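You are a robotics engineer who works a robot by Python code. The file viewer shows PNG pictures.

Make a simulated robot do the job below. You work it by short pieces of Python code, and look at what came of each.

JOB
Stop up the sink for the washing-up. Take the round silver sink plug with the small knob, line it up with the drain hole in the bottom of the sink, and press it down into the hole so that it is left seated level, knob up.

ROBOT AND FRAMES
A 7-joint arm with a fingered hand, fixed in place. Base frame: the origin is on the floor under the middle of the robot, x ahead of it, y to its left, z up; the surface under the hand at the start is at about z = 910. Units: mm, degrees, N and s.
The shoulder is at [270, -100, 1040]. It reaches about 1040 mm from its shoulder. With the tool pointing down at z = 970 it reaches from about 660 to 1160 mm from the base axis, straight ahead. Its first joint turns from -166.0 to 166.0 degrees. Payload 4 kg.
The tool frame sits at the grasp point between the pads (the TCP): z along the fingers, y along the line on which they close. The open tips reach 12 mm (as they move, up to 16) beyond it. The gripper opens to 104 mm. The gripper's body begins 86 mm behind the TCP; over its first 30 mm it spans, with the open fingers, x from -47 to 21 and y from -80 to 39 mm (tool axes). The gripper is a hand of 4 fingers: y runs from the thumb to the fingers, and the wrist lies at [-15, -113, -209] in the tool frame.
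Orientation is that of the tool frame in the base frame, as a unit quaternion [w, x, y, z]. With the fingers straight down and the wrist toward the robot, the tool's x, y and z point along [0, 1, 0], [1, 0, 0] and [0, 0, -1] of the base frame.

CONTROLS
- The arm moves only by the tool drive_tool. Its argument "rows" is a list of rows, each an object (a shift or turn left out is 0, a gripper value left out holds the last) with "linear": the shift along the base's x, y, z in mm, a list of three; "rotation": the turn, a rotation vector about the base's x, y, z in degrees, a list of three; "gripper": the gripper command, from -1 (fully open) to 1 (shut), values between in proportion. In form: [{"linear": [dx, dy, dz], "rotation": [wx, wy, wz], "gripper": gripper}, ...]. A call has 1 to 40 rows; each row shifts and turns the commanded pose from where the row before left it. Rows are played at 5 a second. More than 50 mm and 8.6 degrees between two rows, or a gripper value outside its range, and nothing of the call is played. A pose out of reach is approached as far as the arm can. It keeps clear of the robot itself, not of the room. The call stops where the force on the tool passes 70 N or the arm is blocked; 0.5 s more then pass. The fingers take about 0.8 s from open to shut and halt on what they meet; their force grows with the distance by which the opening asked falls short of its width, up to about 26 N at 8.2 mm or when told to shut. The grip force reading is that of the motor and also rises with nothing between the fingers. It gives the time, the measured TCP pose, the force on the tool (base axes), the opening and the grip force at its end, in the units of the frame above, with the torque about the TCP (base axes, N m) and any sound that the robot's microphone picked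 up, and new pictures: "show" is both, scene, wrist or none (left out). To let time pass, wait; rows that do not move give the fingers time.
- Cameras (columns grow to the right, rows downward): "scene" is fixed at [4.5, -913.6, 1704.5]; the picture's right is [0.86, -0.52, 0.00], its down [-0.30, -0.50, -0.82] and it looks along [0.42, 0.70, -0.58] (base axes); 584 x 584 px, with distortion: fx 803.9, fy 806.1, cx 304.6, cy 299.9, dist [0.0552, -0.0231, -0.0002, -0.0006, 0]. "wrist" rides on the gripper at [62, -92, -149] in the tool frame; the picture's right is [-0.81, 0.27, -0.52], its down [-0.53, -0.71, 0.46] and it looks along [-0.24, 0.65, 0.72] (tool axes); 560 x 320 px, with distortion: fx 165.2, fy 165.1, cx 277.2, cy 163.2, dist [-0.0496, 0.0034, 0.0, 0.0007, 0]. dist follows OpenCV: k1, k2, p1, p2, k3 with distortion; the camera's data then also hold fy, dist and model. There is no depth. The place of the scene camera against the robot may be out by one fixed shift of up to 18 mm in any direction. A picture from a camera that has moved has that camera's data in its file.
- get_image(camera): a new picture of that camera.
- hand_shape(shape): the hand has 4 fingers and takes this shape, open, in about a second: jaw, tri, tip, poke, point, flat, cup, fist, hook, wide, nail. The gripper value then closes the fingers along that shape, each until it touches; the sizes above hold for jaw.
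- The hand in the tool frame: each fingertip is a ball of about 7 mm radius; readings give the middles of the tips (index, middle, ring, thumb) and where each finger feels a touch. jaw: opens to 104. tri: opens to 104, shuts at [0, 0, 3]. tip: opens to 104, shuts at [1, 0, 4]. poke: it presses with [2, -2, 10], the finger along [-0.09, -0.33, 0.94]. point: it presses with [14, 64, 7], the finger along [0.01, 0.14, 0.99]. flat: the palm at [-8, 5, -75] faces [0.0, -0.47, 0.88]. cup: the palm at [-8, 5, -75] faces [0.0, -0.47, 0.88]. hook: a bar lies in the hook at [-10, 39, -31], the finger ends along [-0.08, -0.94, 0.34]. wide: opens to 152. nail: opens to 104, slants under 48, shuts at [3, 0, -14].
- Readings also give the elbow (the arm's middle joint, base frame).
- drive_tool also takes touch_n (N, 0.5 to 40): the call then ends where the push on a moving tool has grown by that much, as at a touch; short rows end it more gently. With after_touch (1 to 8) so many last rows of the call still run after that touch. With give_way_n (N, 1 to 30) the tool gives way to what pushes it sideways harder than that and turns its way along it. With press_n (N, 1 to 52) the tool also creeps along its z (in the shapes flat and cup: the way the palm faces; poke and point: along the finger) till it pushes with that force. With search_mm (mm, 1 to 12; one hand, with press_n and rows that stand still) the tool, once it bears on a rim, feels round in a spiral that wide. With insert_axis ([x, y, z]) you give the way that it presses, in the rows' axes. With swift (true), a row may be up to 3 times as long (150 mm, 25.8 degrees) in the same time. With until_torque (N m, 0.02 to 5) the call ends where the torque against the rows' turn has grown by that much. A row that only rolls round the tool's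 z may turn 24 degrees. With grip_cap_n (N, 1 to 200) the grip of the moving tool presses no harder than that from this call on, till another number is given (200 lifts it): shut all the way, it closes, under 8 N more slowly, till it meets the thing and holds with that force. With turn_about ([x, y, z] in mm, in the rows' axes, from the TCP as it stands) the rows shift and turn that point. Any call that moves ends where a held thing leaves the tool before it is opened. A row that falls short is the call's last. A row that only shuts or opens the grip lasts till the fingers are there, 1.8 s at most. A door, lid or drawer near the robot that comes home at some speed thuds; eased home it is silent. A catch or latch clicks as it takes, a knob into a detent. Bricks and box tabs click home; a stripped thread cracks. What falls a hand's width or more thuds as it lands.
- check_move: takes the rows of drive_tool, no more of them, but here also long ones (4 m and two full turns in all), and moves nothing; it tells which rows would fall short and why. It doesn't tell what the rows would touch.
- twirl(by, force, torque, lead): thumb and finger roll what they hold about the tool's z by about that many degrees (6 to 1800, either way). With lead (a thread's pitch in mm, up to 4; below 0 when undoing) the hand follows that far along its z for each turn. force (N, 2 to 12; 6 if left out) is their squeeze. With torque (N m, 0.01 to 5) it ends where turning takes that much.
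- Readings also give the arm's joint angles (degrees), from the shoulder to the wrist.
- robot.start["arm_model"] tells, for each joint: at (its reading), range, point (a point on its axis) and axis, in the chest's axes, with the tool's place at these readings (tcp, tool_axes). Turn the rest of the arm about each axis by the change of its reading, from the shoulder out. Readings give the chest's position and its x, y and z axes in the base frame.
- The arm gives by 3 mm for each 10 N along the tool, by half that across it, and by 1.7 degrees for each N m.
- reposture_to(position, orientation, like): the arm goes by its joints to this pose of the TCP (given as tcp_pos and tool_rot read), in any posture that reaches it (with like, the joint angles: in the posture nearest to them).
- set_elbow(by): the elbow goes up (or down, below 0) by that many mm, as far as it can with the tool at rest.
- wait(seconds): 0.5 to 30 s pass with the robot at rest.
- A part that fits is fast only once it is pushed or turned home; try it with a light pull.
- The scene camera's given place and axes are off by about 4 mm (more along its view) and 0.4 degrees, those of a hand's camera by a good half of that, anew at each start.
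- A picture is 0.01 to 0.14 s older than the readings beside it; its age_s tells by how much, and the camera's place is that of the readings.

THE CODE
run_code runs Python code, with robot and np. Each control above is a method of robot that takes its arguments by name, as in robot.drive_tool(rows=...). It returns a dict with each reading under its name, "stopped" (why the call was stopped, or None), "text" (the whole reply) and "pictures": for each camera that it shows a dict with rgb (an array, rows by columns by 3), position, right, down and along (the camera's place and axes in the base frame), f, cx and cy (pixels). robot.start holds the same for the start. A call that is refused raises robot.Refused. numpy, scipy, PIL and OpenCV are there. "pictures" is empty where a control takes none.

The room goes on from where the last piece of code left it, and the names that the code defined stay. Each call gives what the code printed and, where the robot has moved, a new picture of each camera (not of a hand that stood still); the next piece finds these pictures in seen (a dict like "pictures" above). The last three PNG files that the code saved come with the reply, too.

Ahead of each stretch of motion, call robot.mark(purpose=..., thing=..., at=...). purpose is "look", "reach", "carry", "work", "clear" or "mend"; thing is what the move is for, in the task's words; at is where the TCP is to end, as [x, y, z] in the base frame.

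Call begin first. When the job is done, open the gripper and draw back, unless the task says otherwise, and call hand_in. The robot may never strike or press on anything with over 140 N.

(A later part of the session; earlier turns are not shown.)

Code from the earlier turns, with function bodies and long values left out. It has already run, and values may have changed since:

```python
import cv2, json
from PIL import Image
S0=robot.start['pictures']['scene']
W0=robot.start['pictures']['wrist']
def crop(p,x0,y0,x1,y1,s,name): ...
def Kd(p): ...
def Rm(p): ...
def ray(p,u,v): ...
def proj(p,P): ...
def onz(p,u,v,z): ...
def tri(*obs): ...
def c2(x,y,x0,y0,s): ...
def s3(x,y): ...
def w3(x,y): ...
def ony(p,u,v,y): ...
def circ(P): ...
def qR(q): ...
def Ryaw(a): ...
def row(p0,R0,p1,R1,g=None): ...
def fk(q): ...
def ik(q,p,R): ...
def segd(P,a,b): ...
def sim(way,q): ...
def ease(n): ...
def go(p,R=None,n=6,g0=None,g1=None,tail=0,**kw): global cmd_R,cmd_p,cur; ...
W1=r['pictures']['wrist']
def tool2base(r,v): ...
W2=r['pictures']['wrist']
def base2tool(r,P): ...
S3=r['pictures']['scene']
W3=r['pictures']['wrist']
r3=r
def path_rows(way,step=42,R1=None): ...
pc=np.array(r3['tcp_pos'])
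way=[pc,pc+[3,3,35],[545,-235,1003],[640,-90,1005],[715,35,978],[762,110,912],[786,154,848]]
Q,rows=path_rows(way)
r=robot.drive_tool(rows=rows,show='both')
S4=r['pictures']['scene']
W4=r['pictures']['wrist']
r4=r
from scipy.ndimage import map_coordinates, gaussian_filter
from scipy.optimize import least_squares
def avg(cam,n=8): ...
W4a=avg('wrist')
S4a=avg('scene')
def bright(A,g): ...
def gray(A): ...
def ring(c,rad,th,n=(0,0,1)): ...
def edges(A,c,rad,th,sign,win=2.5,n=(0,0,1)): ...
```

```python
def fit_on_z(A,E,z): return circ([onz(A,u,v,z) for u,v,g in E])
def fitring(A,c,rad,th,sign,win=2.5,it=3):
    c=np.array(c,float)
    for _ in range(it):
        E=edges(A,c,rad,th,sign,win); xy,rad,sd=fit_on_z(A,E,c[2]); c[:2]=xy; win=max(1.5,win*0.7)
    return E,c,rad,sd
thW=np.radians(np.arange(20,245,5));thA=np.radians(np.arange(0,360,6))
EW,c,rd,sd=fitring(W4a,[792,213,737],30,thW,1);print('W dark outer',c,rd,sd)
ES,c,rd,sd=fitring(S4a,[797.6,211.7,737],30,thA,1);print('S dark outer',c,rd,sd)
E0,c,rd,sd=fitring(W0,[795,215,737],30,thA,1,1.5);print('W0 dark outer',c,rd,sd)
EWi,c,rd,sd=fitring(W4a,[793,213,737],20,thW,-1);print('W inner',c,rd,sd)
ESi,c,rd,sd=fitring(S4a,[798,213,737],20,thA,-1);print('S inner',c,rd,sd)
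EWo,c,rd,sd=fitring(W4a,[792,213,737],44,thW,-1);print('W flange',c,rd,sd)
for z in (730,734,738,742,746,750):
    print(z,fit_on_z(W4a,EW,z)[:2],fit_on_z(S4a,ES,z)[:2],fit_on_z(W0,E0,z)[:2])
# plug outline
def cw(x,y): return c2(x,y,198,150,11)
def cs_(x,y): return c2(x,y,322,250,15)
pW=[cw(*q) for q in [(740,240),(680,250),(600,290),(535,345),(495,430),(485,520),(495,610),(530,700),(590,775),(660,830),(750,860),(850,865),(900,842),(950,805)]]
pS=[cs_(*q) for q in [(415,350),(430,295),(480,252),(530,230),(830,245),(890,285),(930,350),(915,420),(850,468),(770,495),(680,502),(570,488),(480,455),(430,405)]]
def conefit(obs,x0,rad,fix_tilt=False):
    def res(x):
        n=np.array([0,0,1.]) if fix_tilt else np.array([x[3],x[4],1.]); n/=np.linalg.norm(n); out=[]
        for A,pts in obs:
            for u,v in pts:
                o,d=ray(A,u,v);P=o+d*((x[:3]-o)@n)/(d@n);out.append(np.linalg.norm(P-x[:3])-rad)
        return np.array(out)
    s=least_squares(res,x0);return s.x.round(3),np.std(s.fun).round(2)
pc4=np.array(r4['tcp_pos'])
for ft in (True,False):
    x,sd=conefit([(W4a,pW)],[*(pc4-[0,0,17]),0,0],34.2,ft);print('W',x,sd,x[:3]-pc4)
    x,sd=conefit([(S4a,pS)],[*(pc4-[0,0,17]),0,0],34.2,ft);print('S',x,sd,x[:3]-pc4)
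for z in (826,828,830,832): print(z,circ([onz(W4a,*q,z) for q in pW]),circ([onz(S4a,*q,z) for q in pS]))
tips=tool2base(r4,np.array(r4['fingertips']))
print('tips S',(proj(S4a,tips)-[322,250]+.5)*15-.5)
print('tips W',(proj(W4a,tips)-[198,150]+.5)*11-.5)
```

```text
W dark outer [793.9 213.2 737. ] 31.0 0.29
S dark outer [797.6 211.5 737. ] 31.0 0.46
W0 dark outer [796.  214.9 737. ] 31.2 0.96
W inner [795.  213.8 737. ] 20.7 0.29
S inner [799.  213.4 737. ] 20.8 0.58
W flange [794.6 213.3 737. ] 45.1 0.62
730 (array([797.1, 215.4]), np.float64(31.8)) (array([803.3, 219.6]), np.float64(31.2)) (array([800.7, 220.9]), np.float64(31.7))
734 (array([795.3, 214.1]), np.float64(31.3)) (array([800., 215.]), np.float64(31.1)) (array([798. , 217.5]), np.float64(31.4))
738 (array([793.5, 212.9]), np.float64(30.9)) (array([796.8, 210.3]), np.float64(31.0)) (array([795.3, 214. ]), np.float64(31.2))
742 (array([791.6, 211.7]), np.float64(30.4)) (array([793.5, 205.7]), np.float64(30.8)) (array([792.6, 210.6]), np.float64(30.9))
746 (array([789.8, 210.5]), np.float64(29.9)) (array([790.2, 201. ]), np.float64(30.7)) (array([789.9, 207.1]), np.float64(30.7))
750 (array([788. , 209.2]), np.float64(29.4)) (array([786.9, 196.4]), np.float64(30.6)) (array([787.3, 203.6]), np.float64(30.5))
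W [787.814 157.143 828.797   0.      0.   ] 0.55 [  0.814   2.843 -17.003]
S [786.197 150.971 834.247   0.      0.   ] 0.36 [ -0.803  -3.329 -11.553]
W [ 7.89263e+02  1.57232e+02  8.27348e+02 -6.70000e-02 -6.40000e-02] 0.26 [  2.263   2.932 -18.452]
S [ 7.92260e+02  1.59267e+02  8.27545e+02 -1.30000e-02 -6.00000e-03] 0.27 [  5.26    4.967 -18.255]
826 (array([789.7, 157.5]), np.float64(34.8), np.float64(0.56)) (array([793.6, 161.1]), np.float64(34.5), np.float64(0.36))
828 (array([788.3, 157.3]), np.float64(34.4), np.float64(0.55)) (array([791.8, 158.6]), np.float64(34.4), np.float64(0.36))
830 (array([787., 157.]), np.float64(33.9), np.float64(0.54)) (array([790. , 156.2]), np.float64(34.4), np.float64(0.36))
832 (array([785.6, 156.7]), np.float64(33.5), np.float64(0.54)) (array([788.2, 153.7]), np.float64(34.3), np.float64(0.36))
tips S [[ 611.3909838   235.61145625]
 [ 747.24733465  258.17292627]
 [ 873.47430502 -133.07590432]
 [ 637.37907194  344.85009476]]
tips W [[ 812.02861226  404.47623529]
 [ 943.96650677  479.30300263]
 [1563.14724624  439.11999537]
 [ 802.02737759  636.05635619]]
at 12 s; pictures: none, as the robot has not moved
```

```python
Q,rows=path_rows([pc4,[790.5,190,812],[792.3,208,786],[792.5,210.1,773]],step=30)
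print(Q.round(1))
robot.mark(purpose='carry',thing='sink plug',at=[792.5,210,757])
r=robot.drive_tool(rows=rows,show='both');print(r['text'])
r5=r;W5=avg('wrist');S5=avg('scene')
crop(bright(W5,1.4),212,155,312,250,11,'a.png');crop(bright(S5,2.2),318,255,388,325,15,'b.png')
```

```text
[[787.  154.3 845.8]
 [787.5 159.1 842.1]
 [788.4 168.5 834.3]
 [789.7 181.5 821.5]
 [791.1 195.6 805.6]
 [792.1 206.2 790.8]
 [792.4 209.5 779.1]
 [792.5 210.1 773. ]]
clock: 14.2
tcp_pos: [791.2, 210.5, 775.0]
tool_rot: [0.001, 0.384, 0.923, 0.002]
ft_force: [-1.0, 0.4, -0.3]
torque: [-0.04, 0.05, 0.01]
finger_gap: 10.5
grip_force: 13.8
shape: tri
fingertips: [[8.8, 9.1, 2.3], [-9.0, 11.0, 4.3], [-24.8, -4.1, -66.6], [1.0, -13.7, 3.5]]
touch: [[6.5, 8.8, 4.1], [-9.4, 9.1, 3.8], -, [0.9, -10.3, 2.1]]
joint angles: [-48.7, 47.8, -28.8, 114.4, 123.3, 31.9, -127.5]
elbow: [508.5, 140.9, 1298.2]
joints allow a turn about the tool's z of: [50.0, -200.0]
chest position: [270.8, -1.2, 1039.3]
chest axes: [[1.0, 0.0, -0.0018], [0.0, 1.0, -0.0001], [0.0018, 0.0001, 1.0]]
at 14 s; pictures: scene, wrist, a.png, b.png
```

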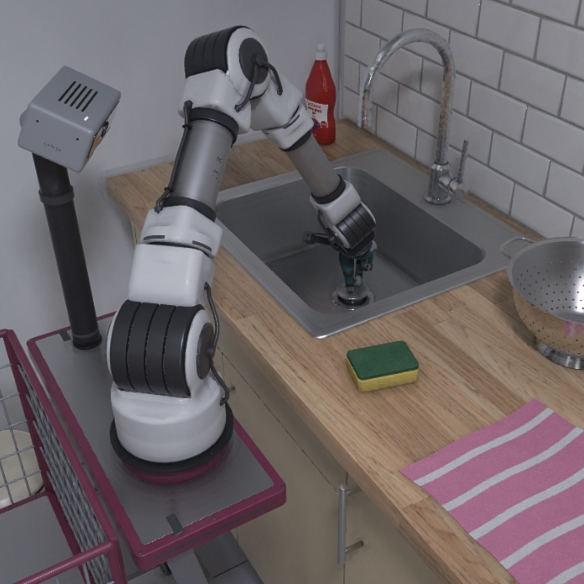

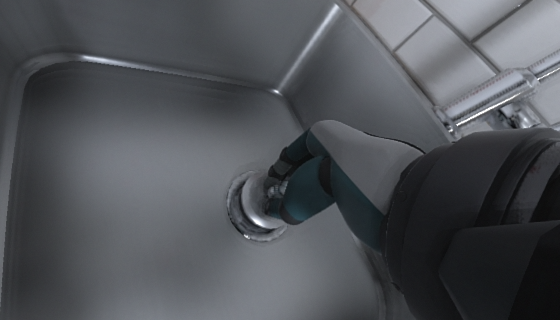

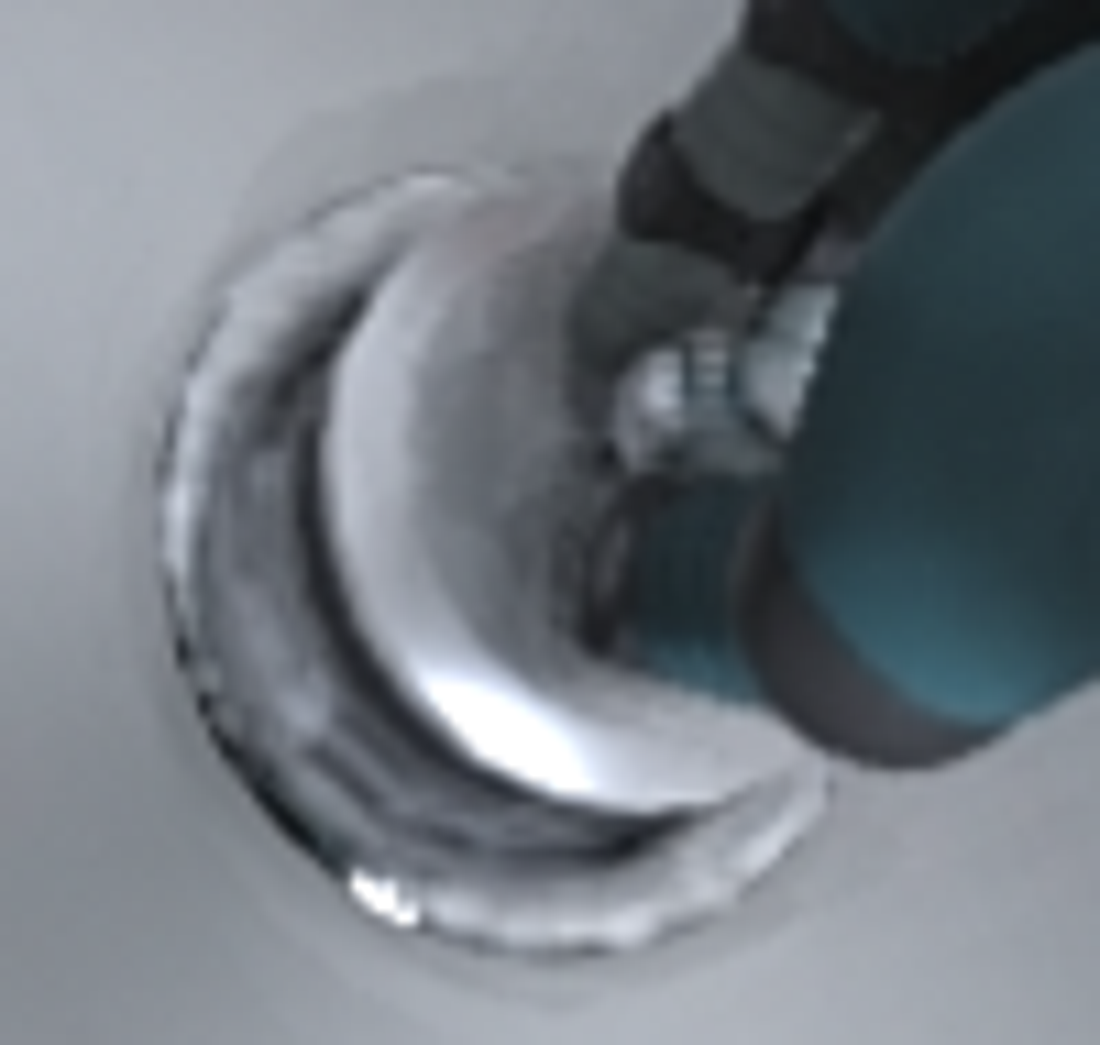

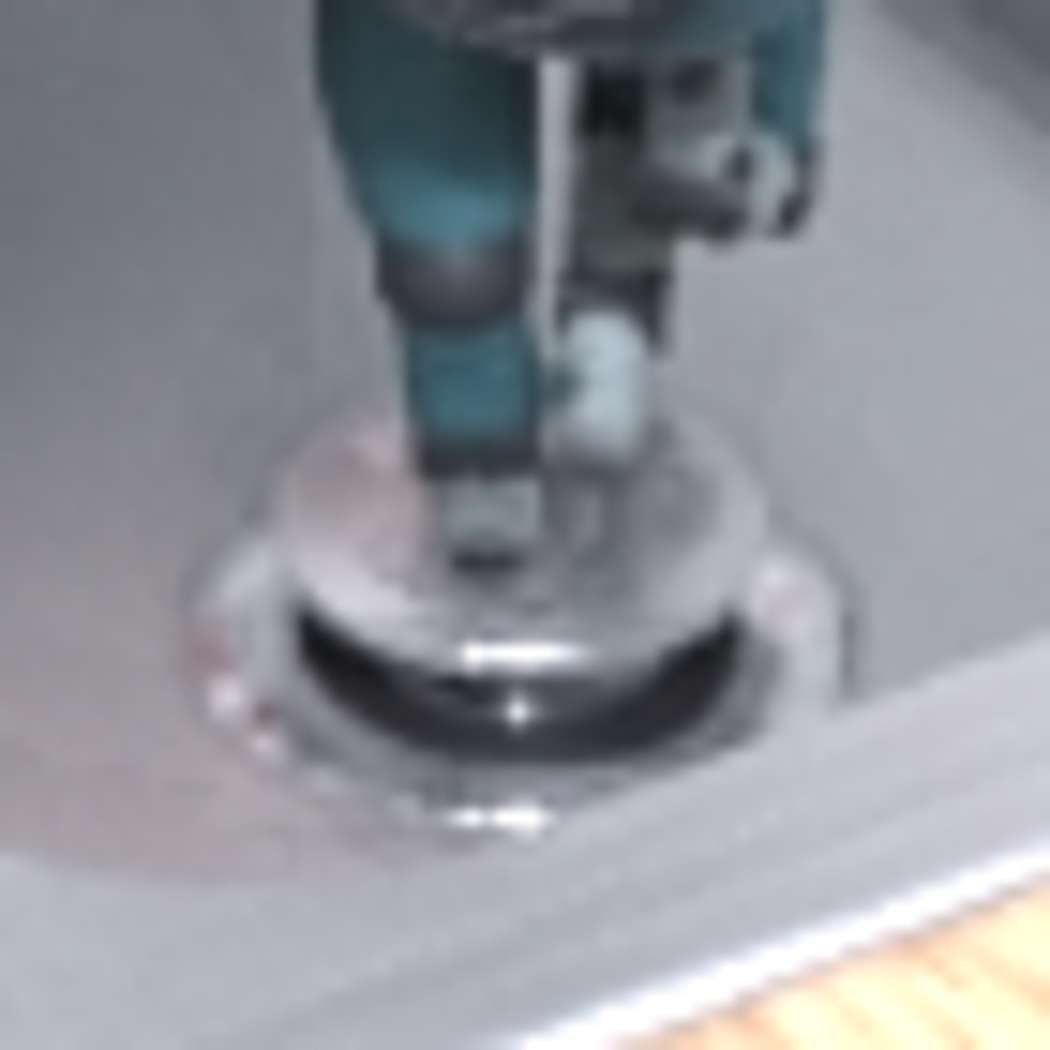

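```python
def cw5(x,y): return c2(x,y,212,155,11)
def cs5(x,y): return c2(x,y,318,255,15)
fl5=[cw5(*q) for q in [(440,172),(350,195),(270,250),(200,350),(165,460),(163,560),(190,680),(250,790),(330,870),(440,935),(550,955),(660,935),(760,880),(830,795)]]
fl4=[cw(*q) for q in [(380,105),(280,115),(190,160),(120,250),(95,360),(105,460),(150,545),(230,615),(330,655),(420,660),(480,645),(470,125),(560,185),(615,260)]]
pl5=[cw5(*q) for q in [(420,240),(365,305),(330,390),(325,490),(345,590),(395,685),(470,760),(560,800),(650,812),(730,800),(790,768)]]
for z in (733,735,737,739,741):
    print(z,circ([onz(W5,*q,z) for q in fl5]),circ([onz(W4a,*q,z) for q in fl4]))
pc5=np.array(r5['tcp_pos'])
pS5=[cs5(*q) for q in [(272,520),(295,590),(360,640),(440,668),(520,675),(610,665),(700,630),(755,570),(768,510),(735,445),(300,450)]]
for dz in (16,17,18,19,20):
    print(dz,circ([onz(W5,*q,pc5[2]-dz) for q in pl5]),circ([onz(S5,*q,pc5[2]-dz) for q in pS5]))
for z in (733,735,737,739,741): print(z,fit_on_z(S4a,ES,z)[:2])
x,sd=conefit([(W5,pl5)],[*(pc5-[0,0,17]),0,0],34.2,False);print('W',x,sd,x[:3]-pc5)
```

```text
733 (array([795.4, 212. ]), np.float64(46.9), np.float64(0.16)) (array([795.9, 214.4]), np.float64(46.8), np.float64(0.82))
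735 (array([794.2, 211.7]), np.float64(46.4), np.float64(0.16)) (array([795. , 213.8]), np.float64(46.4), np.float64(0.82))
737 (array([793. , 211.5]), np.float64(45.9), np.float64(0.16)) (array([794.1, 213.2]), np.float64(46.1), np.float64(0.81))
739 (array([791.8, 211.2]), np.float64(45.4), np.float64(0.16)) (array([793.2, 212.6]), np.float64(45.7), np.float64(0.81))
741 (array([790.6, 211. ]), np.float64(44.9), np.float64(0.16)) (array([792.3, 211.9]), np.float64(45.4), np.float64(0.8))
16 (array([789.6, 210.7]), np.float64(33.6), np.float64(0.25)) (array([793.9, 207.7]), np.float64(35.0), np.float64(0.87))
17 (array([790.2, 210.9]), np.float64(33.8), np.float64(0.25)) (array([794.7, 208.9]), np.float64(35.1), np.float64(0.87))
18 (array([790.9, 211. ]), np.float64(34.0), np.float64(0.25)) (array([795.5, 210.1]), np.float64(35.1), np.float64(0.87))
19 (array([791.5, 211.1]), np.float64(34.2), np.float64(0.25)) (array([796.4, 211.3]), np.float64(35.1), np.float64(0.87))
20 (array([792.2, 211.3]), np.float64(34.4), np.float64(0.26)) (array([797.2, 212.4]), np.float64(35.2), np.float64(0.87))
733 (array([800.9, 216.2]), np.float64(31.1))
735 (array([799.2, 213.8]), np.float64(31.1))
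737 (array([797.6, 211.5]), np.float64(31.0))
739 (array([795.9, 209.2]), np.float64(30.9))
741 (array([794.3, 206.9]), np.float64(30.9))
W [ 7.91459e+02  2.11202e+02  7.59693e+02 -1.35000e-01 -6.30000e-02] 0.13 [  0.259   0.702 -15.307]
at 14 s; pictures: none, as the robot has not moved
```

```python
def autofit(A,c,rad,th,n=(0,0,1),sign=0,free_r=False):
    x=np.array([*c,n[0],n[1]],float)
    for it in range(3):
        E=edges(A,x[:3],rad,th,sign,1.5,(x[3],x[4],1)); keep=E[:,2]>4
        x,sd=conefit([(A,E[keep,:2])],x,rad)
    return x,sd,keep.sum(),E
th=np.radians(np.arange(70,250,4))
x,sd,k,E=autofit(W2,[491.5,-297.4,912],34.1,np.radians(np.arange(40,200,4)));print('W2 level',x,sd,k)
x,sd,k,E=autofit(W1,[491.2,-297.6,910],34.1,np.radians(np.arange(0,230,4)));print('W1 level',x,sd,k)
x,sd,k,E=autofit(W3,[492.5,-296.5,914],34.1,th);print('W3',x,sd,k,x[:3]-r3['tcp_pos'])
x,sd,k,E=autofit(W4a,[788.5,157.2,828],34.1,th);print('W4',x,sd,k,x[:3]-pc4)
x,sd,k,E=autofit(W5,[791,211,757],34.1,np.radians(np.arange(105,255,4)));print('W5',x,sd,k,x[:3]-pc5)
x,sd,k,E=autofit(S0,[492.8,-299.3,913],34.3,np.radians(np.arange(0,360,6)));print('S0 level',x,sd,k)
x,sd,k,E=autofit(S3,[492.8,-299.3,915],34.3,np.radians(np.r_[130:350:6]));print('S3',x,sd,k)
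x,sd,k,E=autofit(S4a,[791.8,158.6,828],34.3,np.radians(np.r_[100:380:6]));print('S4',x,sd,k)
a=np.hstack([W2['rgb'][160:240,232:302],W3['rgb'][160:240,232:302],W4['rgb'][160:240,232:302]])
Image.fromarray(a).resize((210*8,640),Image.BICUBIC).save('a.png')
```

```text
W2 level [ 4.88855e+02 -2.98944e+02  9.15958e+02  4.50000e-02 -1.40000e-02] 0.27 40
W1 level [ 4.91911e+02 -2.97578e+02  9.08997e+02  5.00000e-03 -1.10000e-02] 0.51 58
W3 [ 4.93334e+02 -2.97020e+02  9.12756e+02 -1.90000e-02 -5.00000e-03] 0.28 45 [  1.134   1.88  -18.144]
W4 [ 7.87646e+02  1.57169e+02  8.31583e+02 -6.80000e-02  2.00000e-02] 0.52 41 [  0.646   2.869 -14.217]
W5 [710.893 191.6   939.093  -1.028   4.734] 0.0 13 [-80.307 -18.9   164.093]
S0 level [ 4.90896e+02 -3.01353e+02  9.16480e+02 -2.60000e-02  1.10000e-02] 1.18 59
S3 [ 5.02171e+02 -2.87341e+02  9.02847e+02 -5.00000e-02 -3.50000e-02] 0.64 37
S4 [7.90516e+02 1.58754e+02 8.28065e+02 5.60000e-02 7.10000e-02] 1.68 47
at 14 s; pictures: a.png
```

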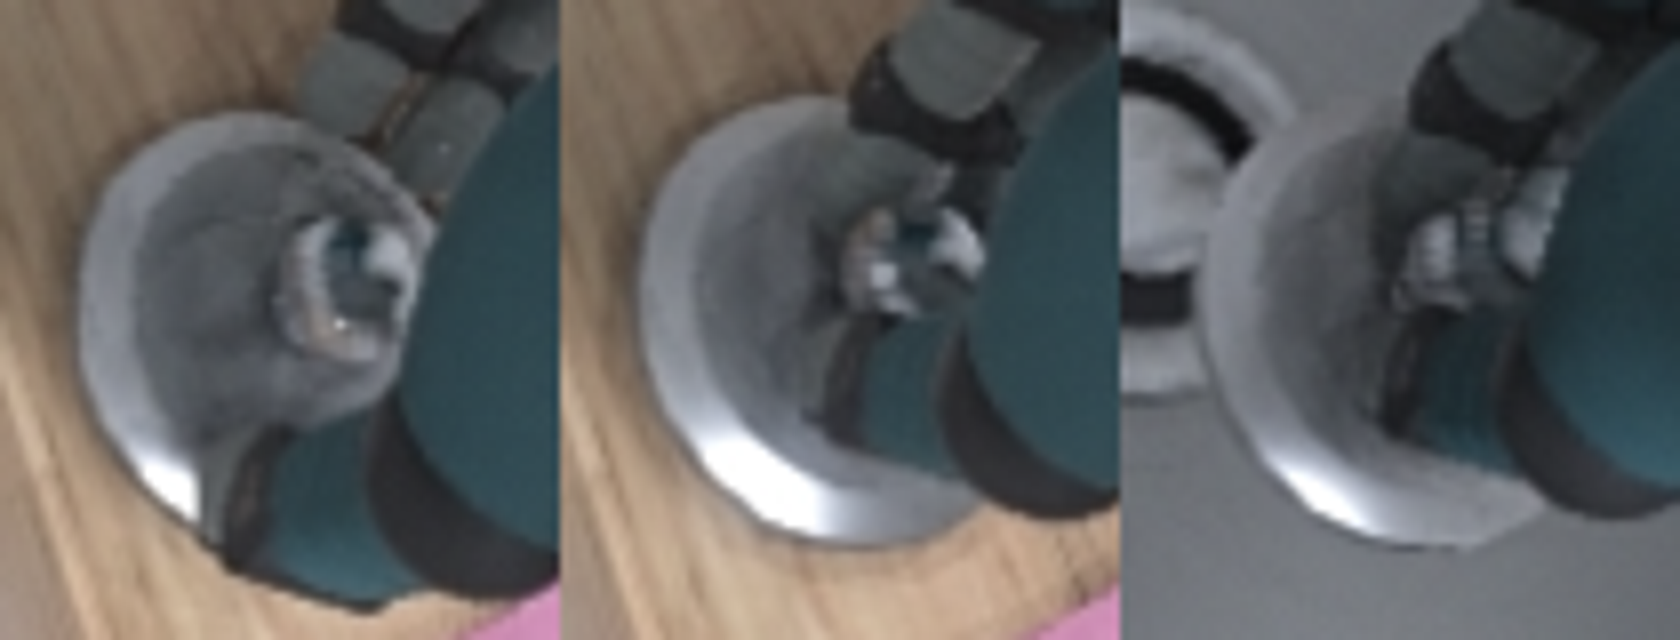

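```python
robot.mark(purpose='carry',thing='sink plug',at=[793.4,211,755])
rows=[{'linear':[1.4,0.4,-4]},{'linear':[0.8,0.2,-4]}]+[{'linear':[0,0,-3]}]*3+[{'linear':[0,0,-2]}]*9
r=robot.drive_tool(rows=rows,touch_n=3,show='both');print(r['text'])
r6=r;W6=avg('wrist');S6=avg('scene')
crop(bright(W6,1.4),212,150,312,245,11,'a.png');crop(bright(S6,2.2),318,255,388,325,15,'b.png')
```

```text
clock: 16.0
tcp_pos: [793.3, 209.5, 758.9]
tool_rot: [0.001, 0.383, 0.924, 0.001]
ft_force: [-0.2, 0.2, -1.0]
torque: [0.0, 0.03, 0.03]
finger_gap: 10.5
grip_force: 14.3
shape: tri
fingertips: [[7.8, 9.7, 2.7], [-9.0, 11.0, 4.3], [-24.8, -4.1, -66.6], [-0.5, -14.4, 2.7]]
touch: [[6.4, 9.3, 3.8], [-10.6, 9.1, 4.0], -, [1.3, -11.3, 3.3]]
joint angles: [-48.7, 50.0, -29.1, 113.8, 125.2, 33.2, -128.7]
elbow: [516.2, 145.6, 1282.7]
joints allow a turn about the tool's z of: [360.0, -200.0]
chest position: [270.8, -1.1, 1039.3]
chest axes: [[1.0, 0.0, -0.0018], [0.0, 1.0, -0.0001], [0.0018, 0.0001, 1.0]]
stopped in row 7: the force on the tool changed by as much as was asked; the commanded pose now lies on the row's line, as far along as the tool got
at 16 s; pictures: scene, wrist, a.png, b.png
```

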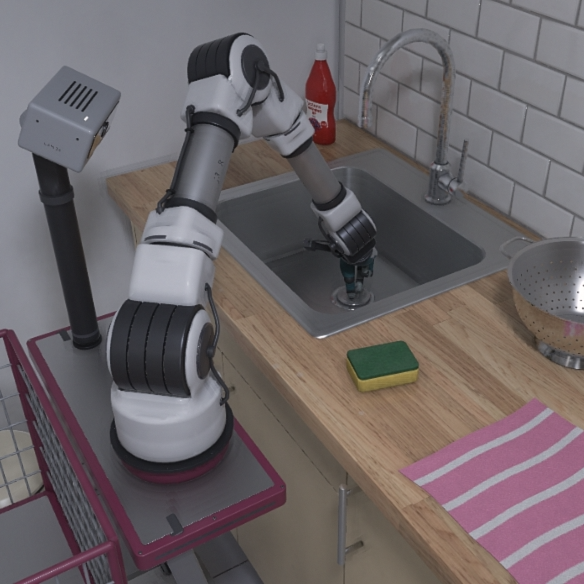

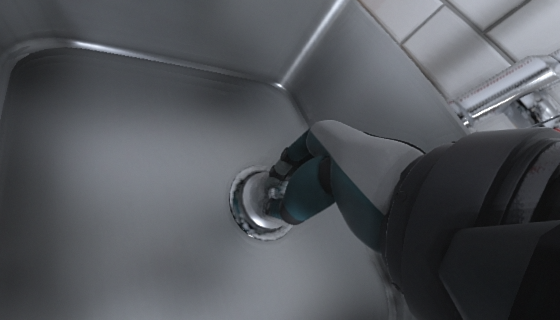

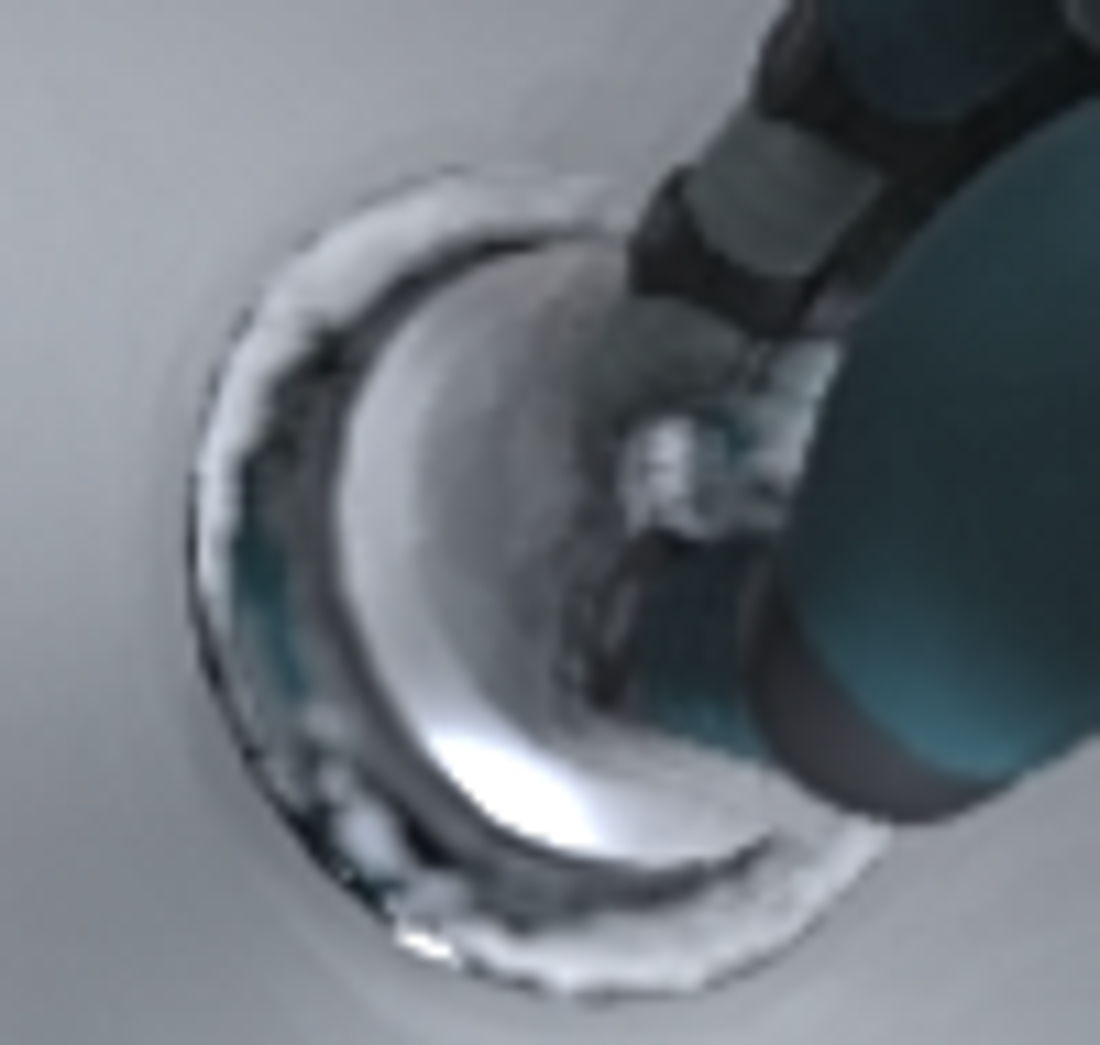

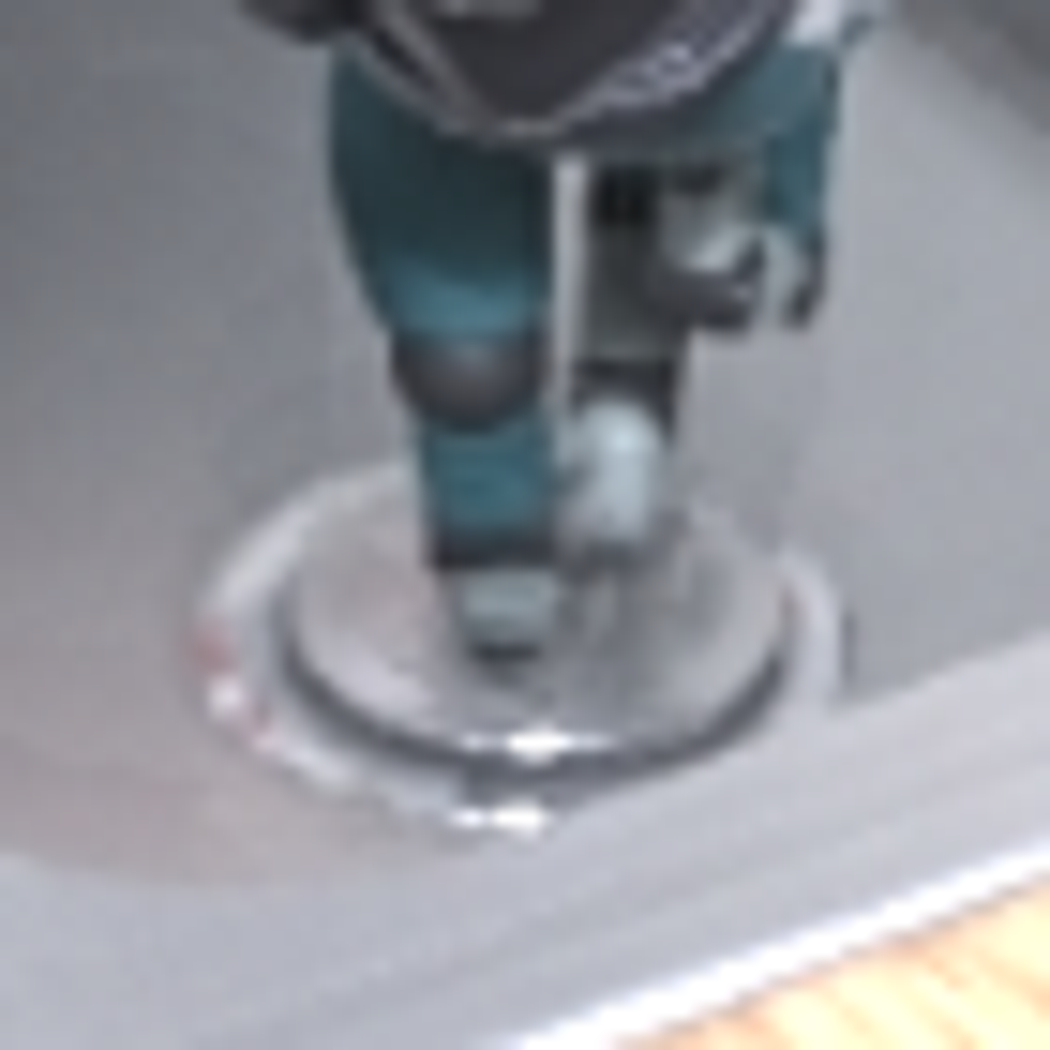

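```python
def cw6(x,y): return c2(x,y,212,150,11)
fl6=[cw6(*q) for q in [(460,172),(370,200),(280,270),(220,370),(192,480),(193,600),(225,710),(290,820),(380,910),(480,975),(600,1000),(710,985),(810,930),(885,845)]]
pl6=[cw6(*q) for q in [(600,238),(520,255),(440,295),(375,365),(340,460),(338,560),(365,660),(420,755),(500,828),(590,860),(680,865),(770,835)]]
pS6=[cs5(*q) for q in [(292,600),(315,665),(380,720),(460,750),(540,758),(630,748),(720,710),(770,660),(788,605),(755,540),(325,530)]]
for z in (733,735,737,739,741,743):
    print(z,'W flange',circ([onz(W6,*q,z) for q in fl6]),'W plug',circ([onz(W6,*q,z) for q in pl6])[:2],'S plug',circ([onz(S6,*q,z) for q in pS6])[:2],'S drain',fit_on_z(S4a,ES,z)[0])
print(conefit([(W6,pl6)],[793,210,741,0,0],34.2))
print(conefit([(W6,fl6)],[793,210,737,0,0],45.5))
```

```text
733 W flange (array([796. , 211.6]), np.float64(47.0), np.float64(0.19)) W plug (array([800.6, 211.3]), np.float64(36.1)) S plug (array([806.4, 220. ]), np.float64(35.0)) S drain [800.9 216.2]
735 W flange (array([794.7, 211.3]), np.float64(46.5), np.float64(0.19)) W plug (array([799.2, 211. ]), np.float64(35.7)) S plug (array([804.7, 217.6]), np.float64(34.9)) S drain [799.2 213.8]
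737 W flange (array([793.4, 211.1]), np.float64(45.9), np.float64(0.19)) W plug (array([797.9, 210.8]), np.float64(35.3)) S plug (array([803.1, 215.3]), np.float64(34.8)) S drain [797.6 211.5]
739 W flange (array([792.1, 210.8]), np.float64(45.4), np.float64(0.19)) W plug (array([796.5, 210.5]), np.float64(34.9)) S plug (array([801.4, 213. ]), np.float64(34.8)) S drain [795.9 209.2]
741 W flange (array([790.9, 210.5]), np.float64(44.8), np.float64(0.19)) W plug (array([795.2, 210.2]), np.float64(34.4)) S plug (array([799.8, 210.6]), np.float64(34.7)) S drain [794.3 206.9]
743 W flange (array([789.6, 210.3]), np.float64(44.3), np.float64(0.18)) W plug (array([793.8, 210. ]), np.float64(34.0)) S plug (array([798.1, 208.3]), np.float64(34.6)) S drain [792.7 204.5]
(array([ 7.96343e+02,  2.10294e+02,  7.40254e+02, -1.02000e-01,
       -5.90000e-02]), np.float64(0.21))
(array([ 7.92289e+02,  2.10761e+02,  7.38599e+02,  1.40000e-02,
       -1.10000e-02]), np.float64(0.14))
at 16 s; pictures: none, as the robot has not moved
```

```python
robot.mark(purpose='work',thing='sink plug',at=[791.7,210.6,752])
rows=[{'linear':[-1.7,1.1,0]}]+[{'linear':[0,0,0]}]*9
r=robot.drive_tool(rows=rows,press_n=15,show='both');print(r['text'])
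r7=r;W7=avg('wrist');S7=avg('scene')
crop(bright(W7,1.4),212,150,312,245,11,'a.png');crop(bright(S7,2.2),318,255,388,325,15,'b.png')
```

```text
clock: 18.1
tcp_pos: [791.9, 211.6, 759.1]
tool_rot: [0.0, 0.383, 0.924, 0.0]
ft_force: [0.2, -0.6, 13.5]
mean force: [0.68, -1.28, 14.96]
torque: [-0.04, 0.24, 0.04]
finger_gap: 9.8
grip_force: 14.2
shape: tri
fingertips: [[8.1, 11.5, 4.1], [-10.2, 12.2, 4.0], [-24.8, -4.1, -66.6], [-1.1, -12.7, 2.8]]
touch: [[6.4, 10.7, 5.8], [-8.4, 10.2, 5.2], -, [0.6, -13.0, 7.2]]
joint angles: [-48.8, 50.2, -29.0, 113.7, 125.1, 33.2, -128.4]
elbow: [513.0, 147.9, 1285.6]
joints allow a turn about the tool's z of: [360.0, -200.0]
chest position: [270.4, -1.4, 1039.5]
chest axes: [[1.0, 0.0, -0.0014], [0.0, 1.0, 0.0001], [0.0014, -0.0001, 1.0]]
at 18 s; pictures: scene, wrist, a.png, b.png
```

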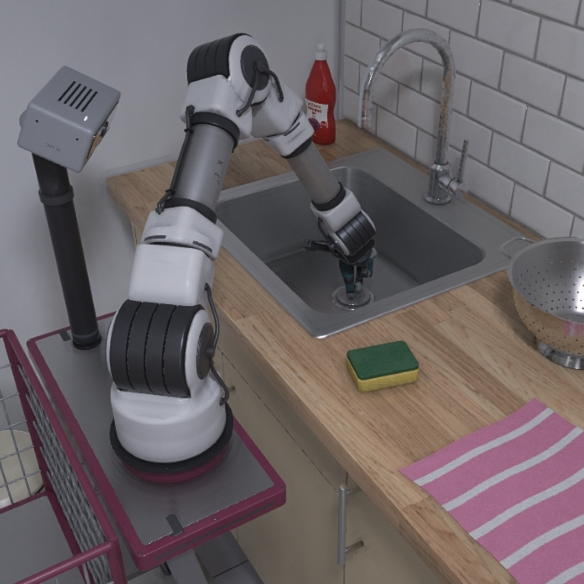

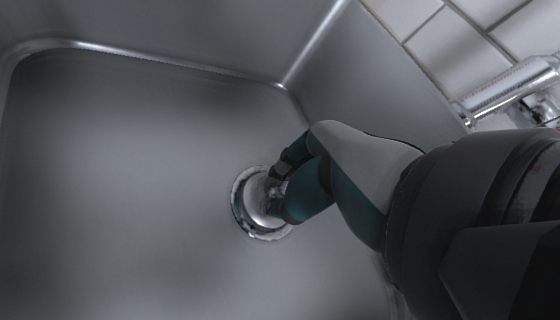

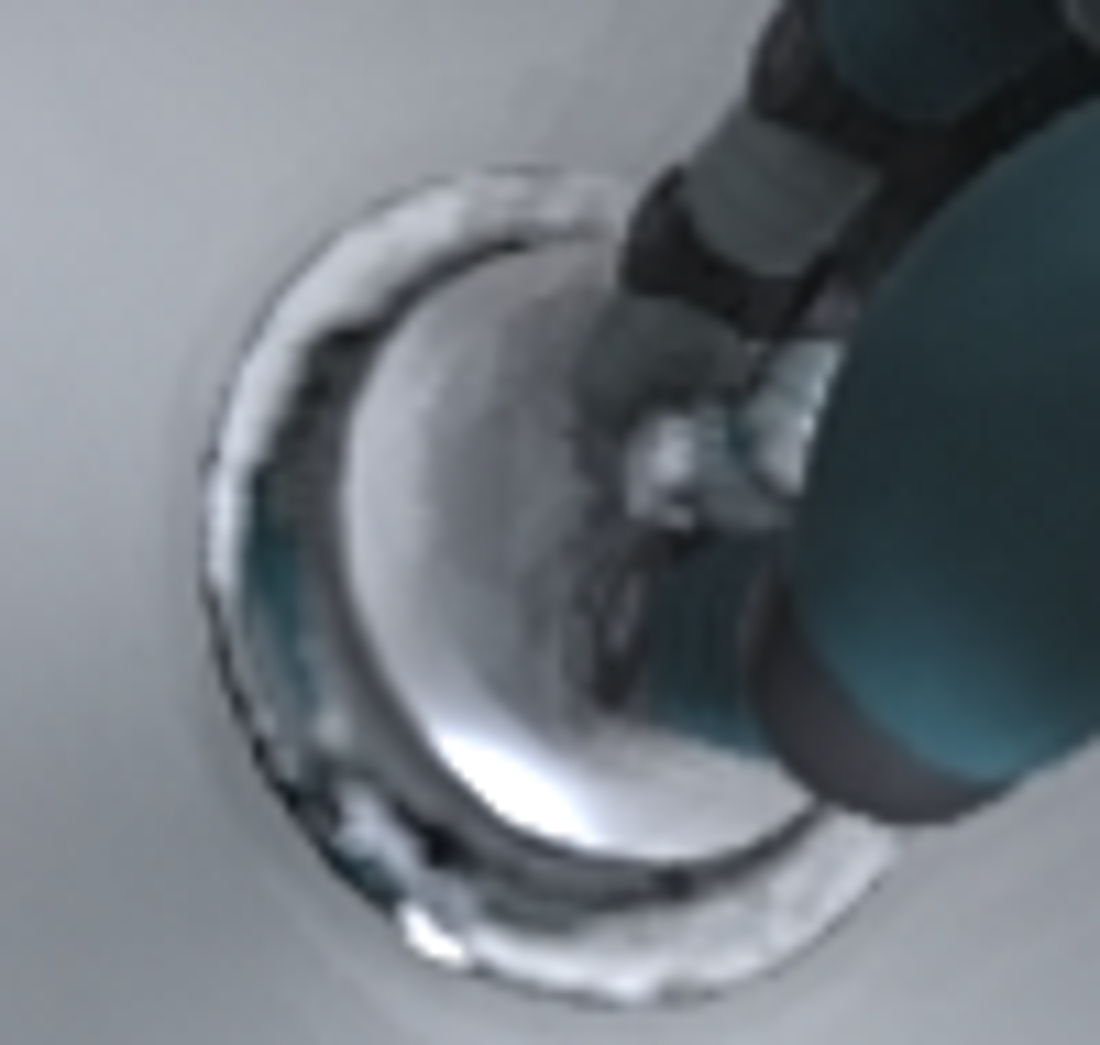

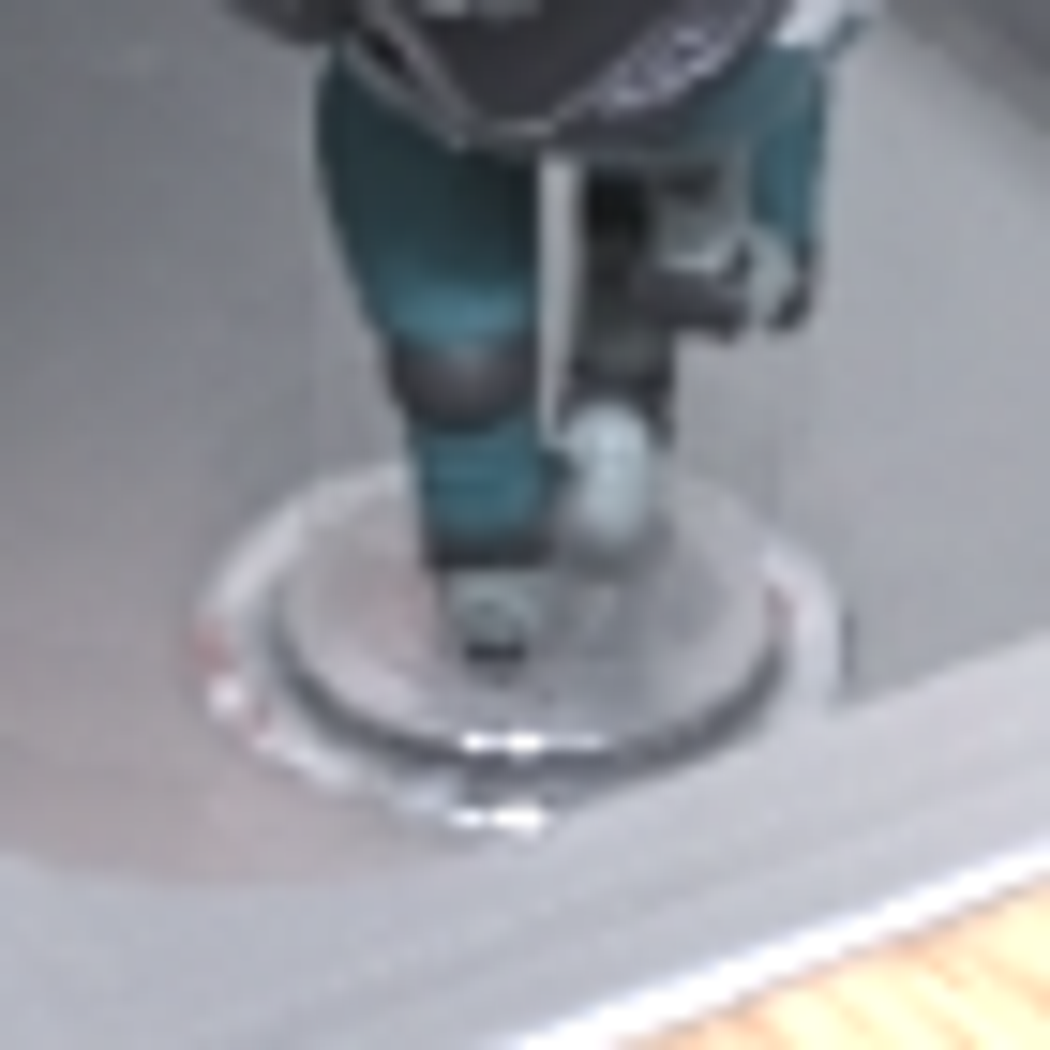

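```python
fl7=[cw6(*q) for q in [(480,170),(390,197),(300,265),(238,365),(205,480),(205,600),(238,710),(300,820),(390,912),(490,975),(610,1003),(720,993),(820,935),(897,855)]]
pl7=[cw6(*q) for q in [(600,240),(520,255),(440,295),(378,365),(345,460),(343,560),(370,660),(425,755),(503,826),(590,858),(680,862),(760,840),(812,805)]]
def overlay(A,x0,y0,x1,y1,s,curves,name,g=1.4):
    im=np.array(crop(bright(A,g),x0,y0,x1,y1,s,name)).copy()
    for P,col in curves:
        for u,v in (P-[x0,y0]+.5)*s-.5: cv2.circle(im,(int(round(u)),int(round(v))),2,col,-1)
    Image.fromarray(im).save(name)
for z in (735,737,739,741,743):
    print(z,'W flange',circ([onz(W7,*q,z) for q in fl7]),'W plug',circ([onz(W7,*q,z) for q in pl7]))
print(conefit([(W7,pl7)],[793,210,741,0,0],34.2))
print(conefit([(W7,fl7)],[793,210,737,0,0],45.9))
E=edges(W7,[793.5,211.3,741],34.3,np.radians(np.arange(35,262,4)),-1,1.5)
print(conefit([(W7,E[:,:2])],[793,210,741,0,0],34.0),conefit([(W7,E[:,:2])],[793,210,741,0,0],34.0,True))
ES7=edges(S7,[798.3,211.5,741],34.3,np.radians(np.arange(140,335,6)),-1,1.5)
print(conefit([(S7,ES7[:,:2])],[798,211,741,0,0],34.2),conefit([(S7,ES7[:,:2])],[798,211,741,0,0],34.2,True))
for z in (739,741,743): print(z,fit_on_z(W7,E,z),fit_on_z(S7,ES7,z))
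overlay(W7,212,150,312,245,11,[(E[:,:2],(255,0,0))],'a.png')
overlay(S7,318,255,388,325,15,[(ES7[:,:2],(255,0,0)),(ES[:,:2],(0,255,0))],'b.png',2.2)
```

```text
735 W flange (array([796.3, 211.3]), np.float64(47.0), np.float64(0.21)) W plug (array([799.3, 211.8]), np.float64(35.6), np.float64(0.51))
737 W flange (array([794.9, 211.1]), np.float64(46.4), np.float64(0.21)) W plug (array([798. , 211.5]), np.float64(35.2), np.float64(0.5))
739 W flange (array([793.6, 210.8]), np.float64(45.9), np.float64(0.21)) W plug (array([796.6, 211.2]), np.float64(34.7), np.float64(0.5))
741 W flange (array([792.3, 210.6]), np.float64(45.3), np.float64(0.2)) W plug (array([795.3, 211. ]), np.float64(34.3), np.float64(0.49))
743 W flange (array([791. , 210.3]), np.float64(44.8), np.float64(0.2)) W plug (array([793.9, 210.7]), np.float64(33.9), np.float64(0.49))
(array([ 7.96310e+02,  2.10977e+02,  7.40329e+02, -7.40000e-02,
       -5.70000e-02]), np.float64(0.18))
(array([ 7.93752e+02,  2.10766e+02,  7.38971e+02, -3.00000e-03,
       -1.50000e-02]), np.float64(0.17))
(array([ 7.95618e+02,  2.12226e+02,  7.36815e+02,  9.10000e-02,
       -6.10000e-02]), np.float64(0.49)) (array([796.83 , 212.192, 736.249,   0.   ,   0.   ]), np.float64(0.79))
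(array([8.20830e+02, 2.43134e+02, 7.12525e+02, 1.10000e-02, 1.90000e-02]), np.float64(0.44)) (array([819.367, 241.121, 714.963,   0.   ,   0.   ]), np.float64(0.46))
739 (array([795. , 211.9]), np.float64(33.4), np.float64(0.77)) (array([799.5, 213. ]), np.float64(33.3), np.float64(0.45))
741 (array([793.7, 211.6]), np.float64(33.0), np.float64(0.76)) (array([797.9, 210.7]), np.float64(33.3), np.float64(0.45))
743 (array([792.3, 211.3]), np.float64(32.6), np.float64(0.75)) (array([796.2, 208.3]), np.float64(33.2), np.float64(0.44))
at 18 s; pictures: a.png, b.png
```

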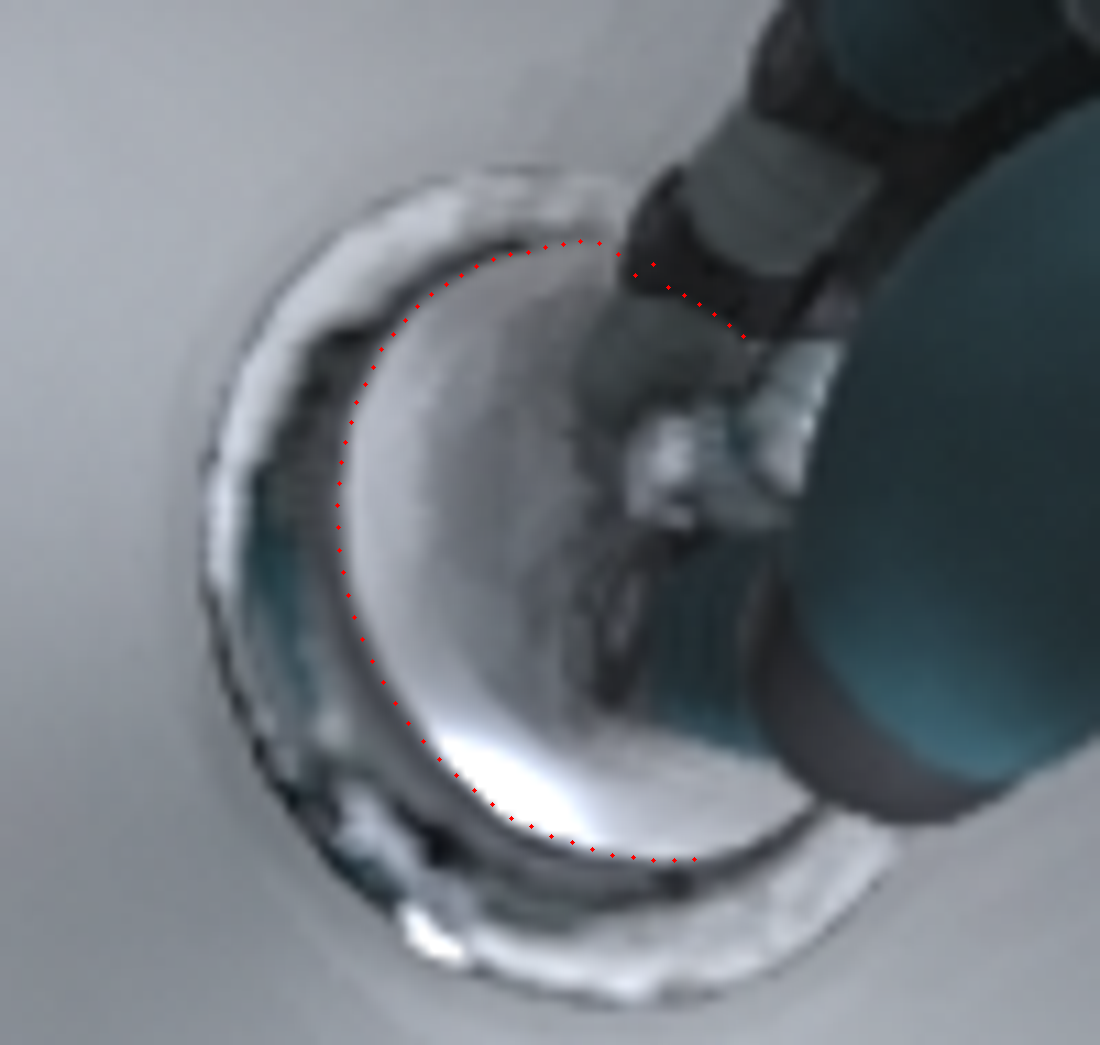

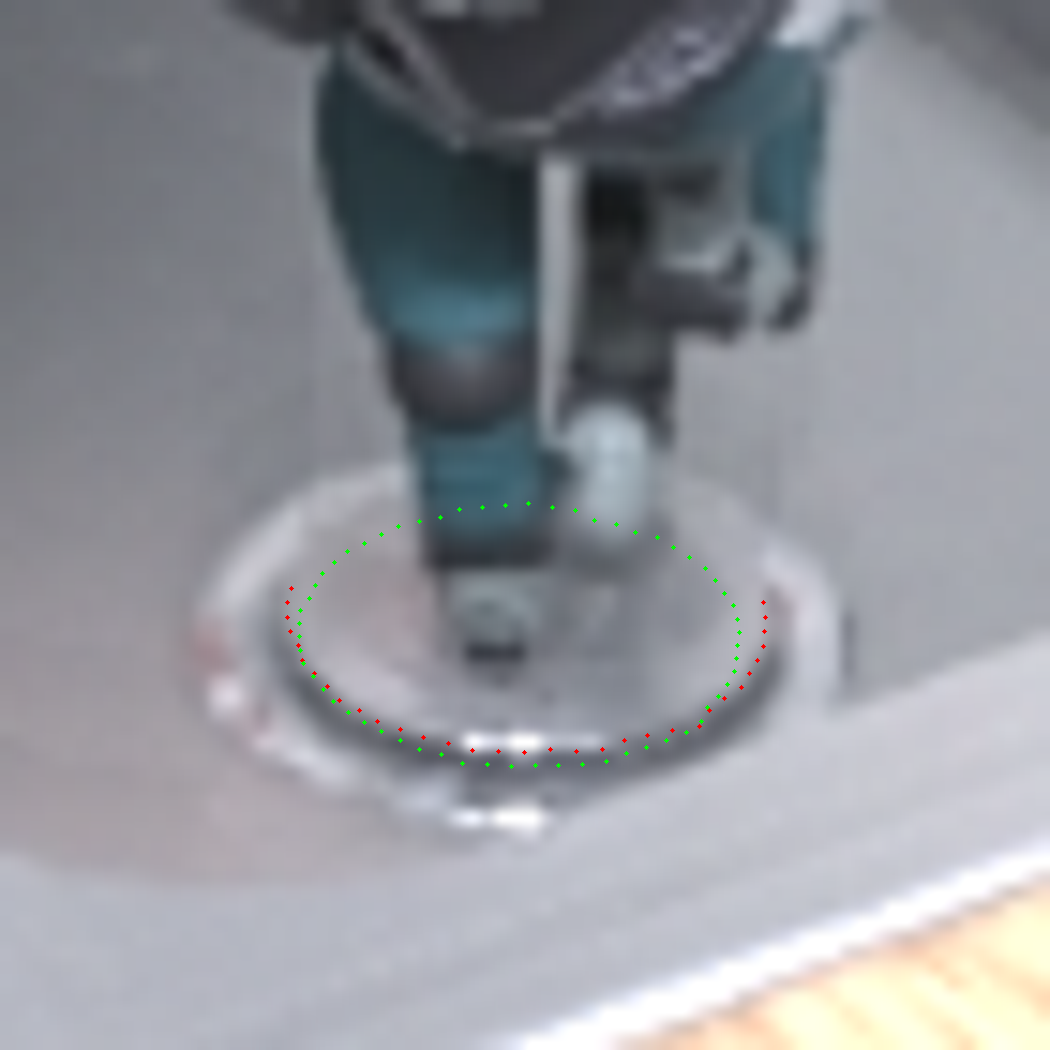

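```python
robot.mark(purpose='work',thing='sink plug',at=[791.9,211.6,757])
r=robot.drive_tool(rows=[{'linear':[0,0,0]}]*7,press_n=28,show='both');print(r['text'])
r8=r;W8=avg('wrist');S8=avg('scene')
crop(bright(W8,1.4),212,150,312,245,11,'a.png');crop(bright(S8,2.2),318,255,388,325,15,'b.png')
for A in (W7,W8):
    E=edges(A,[795,211,741],34.3,np.radians(np.arange(85,285,4)),-1,1.5)
    print(conefit([(A,E[:,:2])],[793,210,741,0,0],34.0),fit_on_z(A,E,741))
ES8=edges(S8,[798.3,211.5,741],34.3,np.radians(np.arange(140,335,6)),-1,1.5);print(fit_on_z(S8,ES8,741))
```

```text
clock: 19.7
tcp_pos: [792.1, 211.8, 759.0]
tool_rot: [-0.001, 0.383, 0.924, 0.001]
ft_force: [-2.0, -3.9, 27.6]
mean force: [-2.38, -2.02, 26.33]
torque: [-0.16, 0.33, 0.03]
finger_gap: 9.9
grip_force: 13.7
shape: tri
fingertips: [[8.2, 10.1, 3.5], [-10.2, 12.2, 4.0], [-24.8, -4.1, -66.6], [-1.1, -12.7, 2.8]]
touch: [[5.9, 10.3, 7.0], [-9.2, 8.8, 5.2], -, [3.0, -13.9, 8.3]]
joint angles: [-48.8, 50.3, -29.0, 113.5, 124.9, 33.1, -128.1]
elbow: [513.2, 149.6, 1285.6]
joints allow a turn about the tool's z of: [360.0, -200.0]
chest position: [270.6, -0.8, 1038.7]
chest axes: [[1.0, 0.0, -0.0009], [0.0, 1.0, 0.0004], [0.0009, -0.0004, 1.0]]
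(array([ 7.94795e+02,  2.11204e+02,  7.41666e+02,  3.20000e-02,
       -2.00000e-03]), np.float64(0.13)) (array([795.8, 211.4]), np.float64(34.2), np.float64(0.16))
(array([ 7.95007e+02,  2.11320e+02,  7.41635e+02,  2.00000e-02,
       -2.00000e-03]), np.float64(0.13)) (array([795.7, 211.4]), np.float64(34.2), np.float64(0.14))
(array([797.9, 211. ]), np.float64(33.3), np.float64(0.38))
at 20 s; pictures: scene, wrist, a.png, b.png
```

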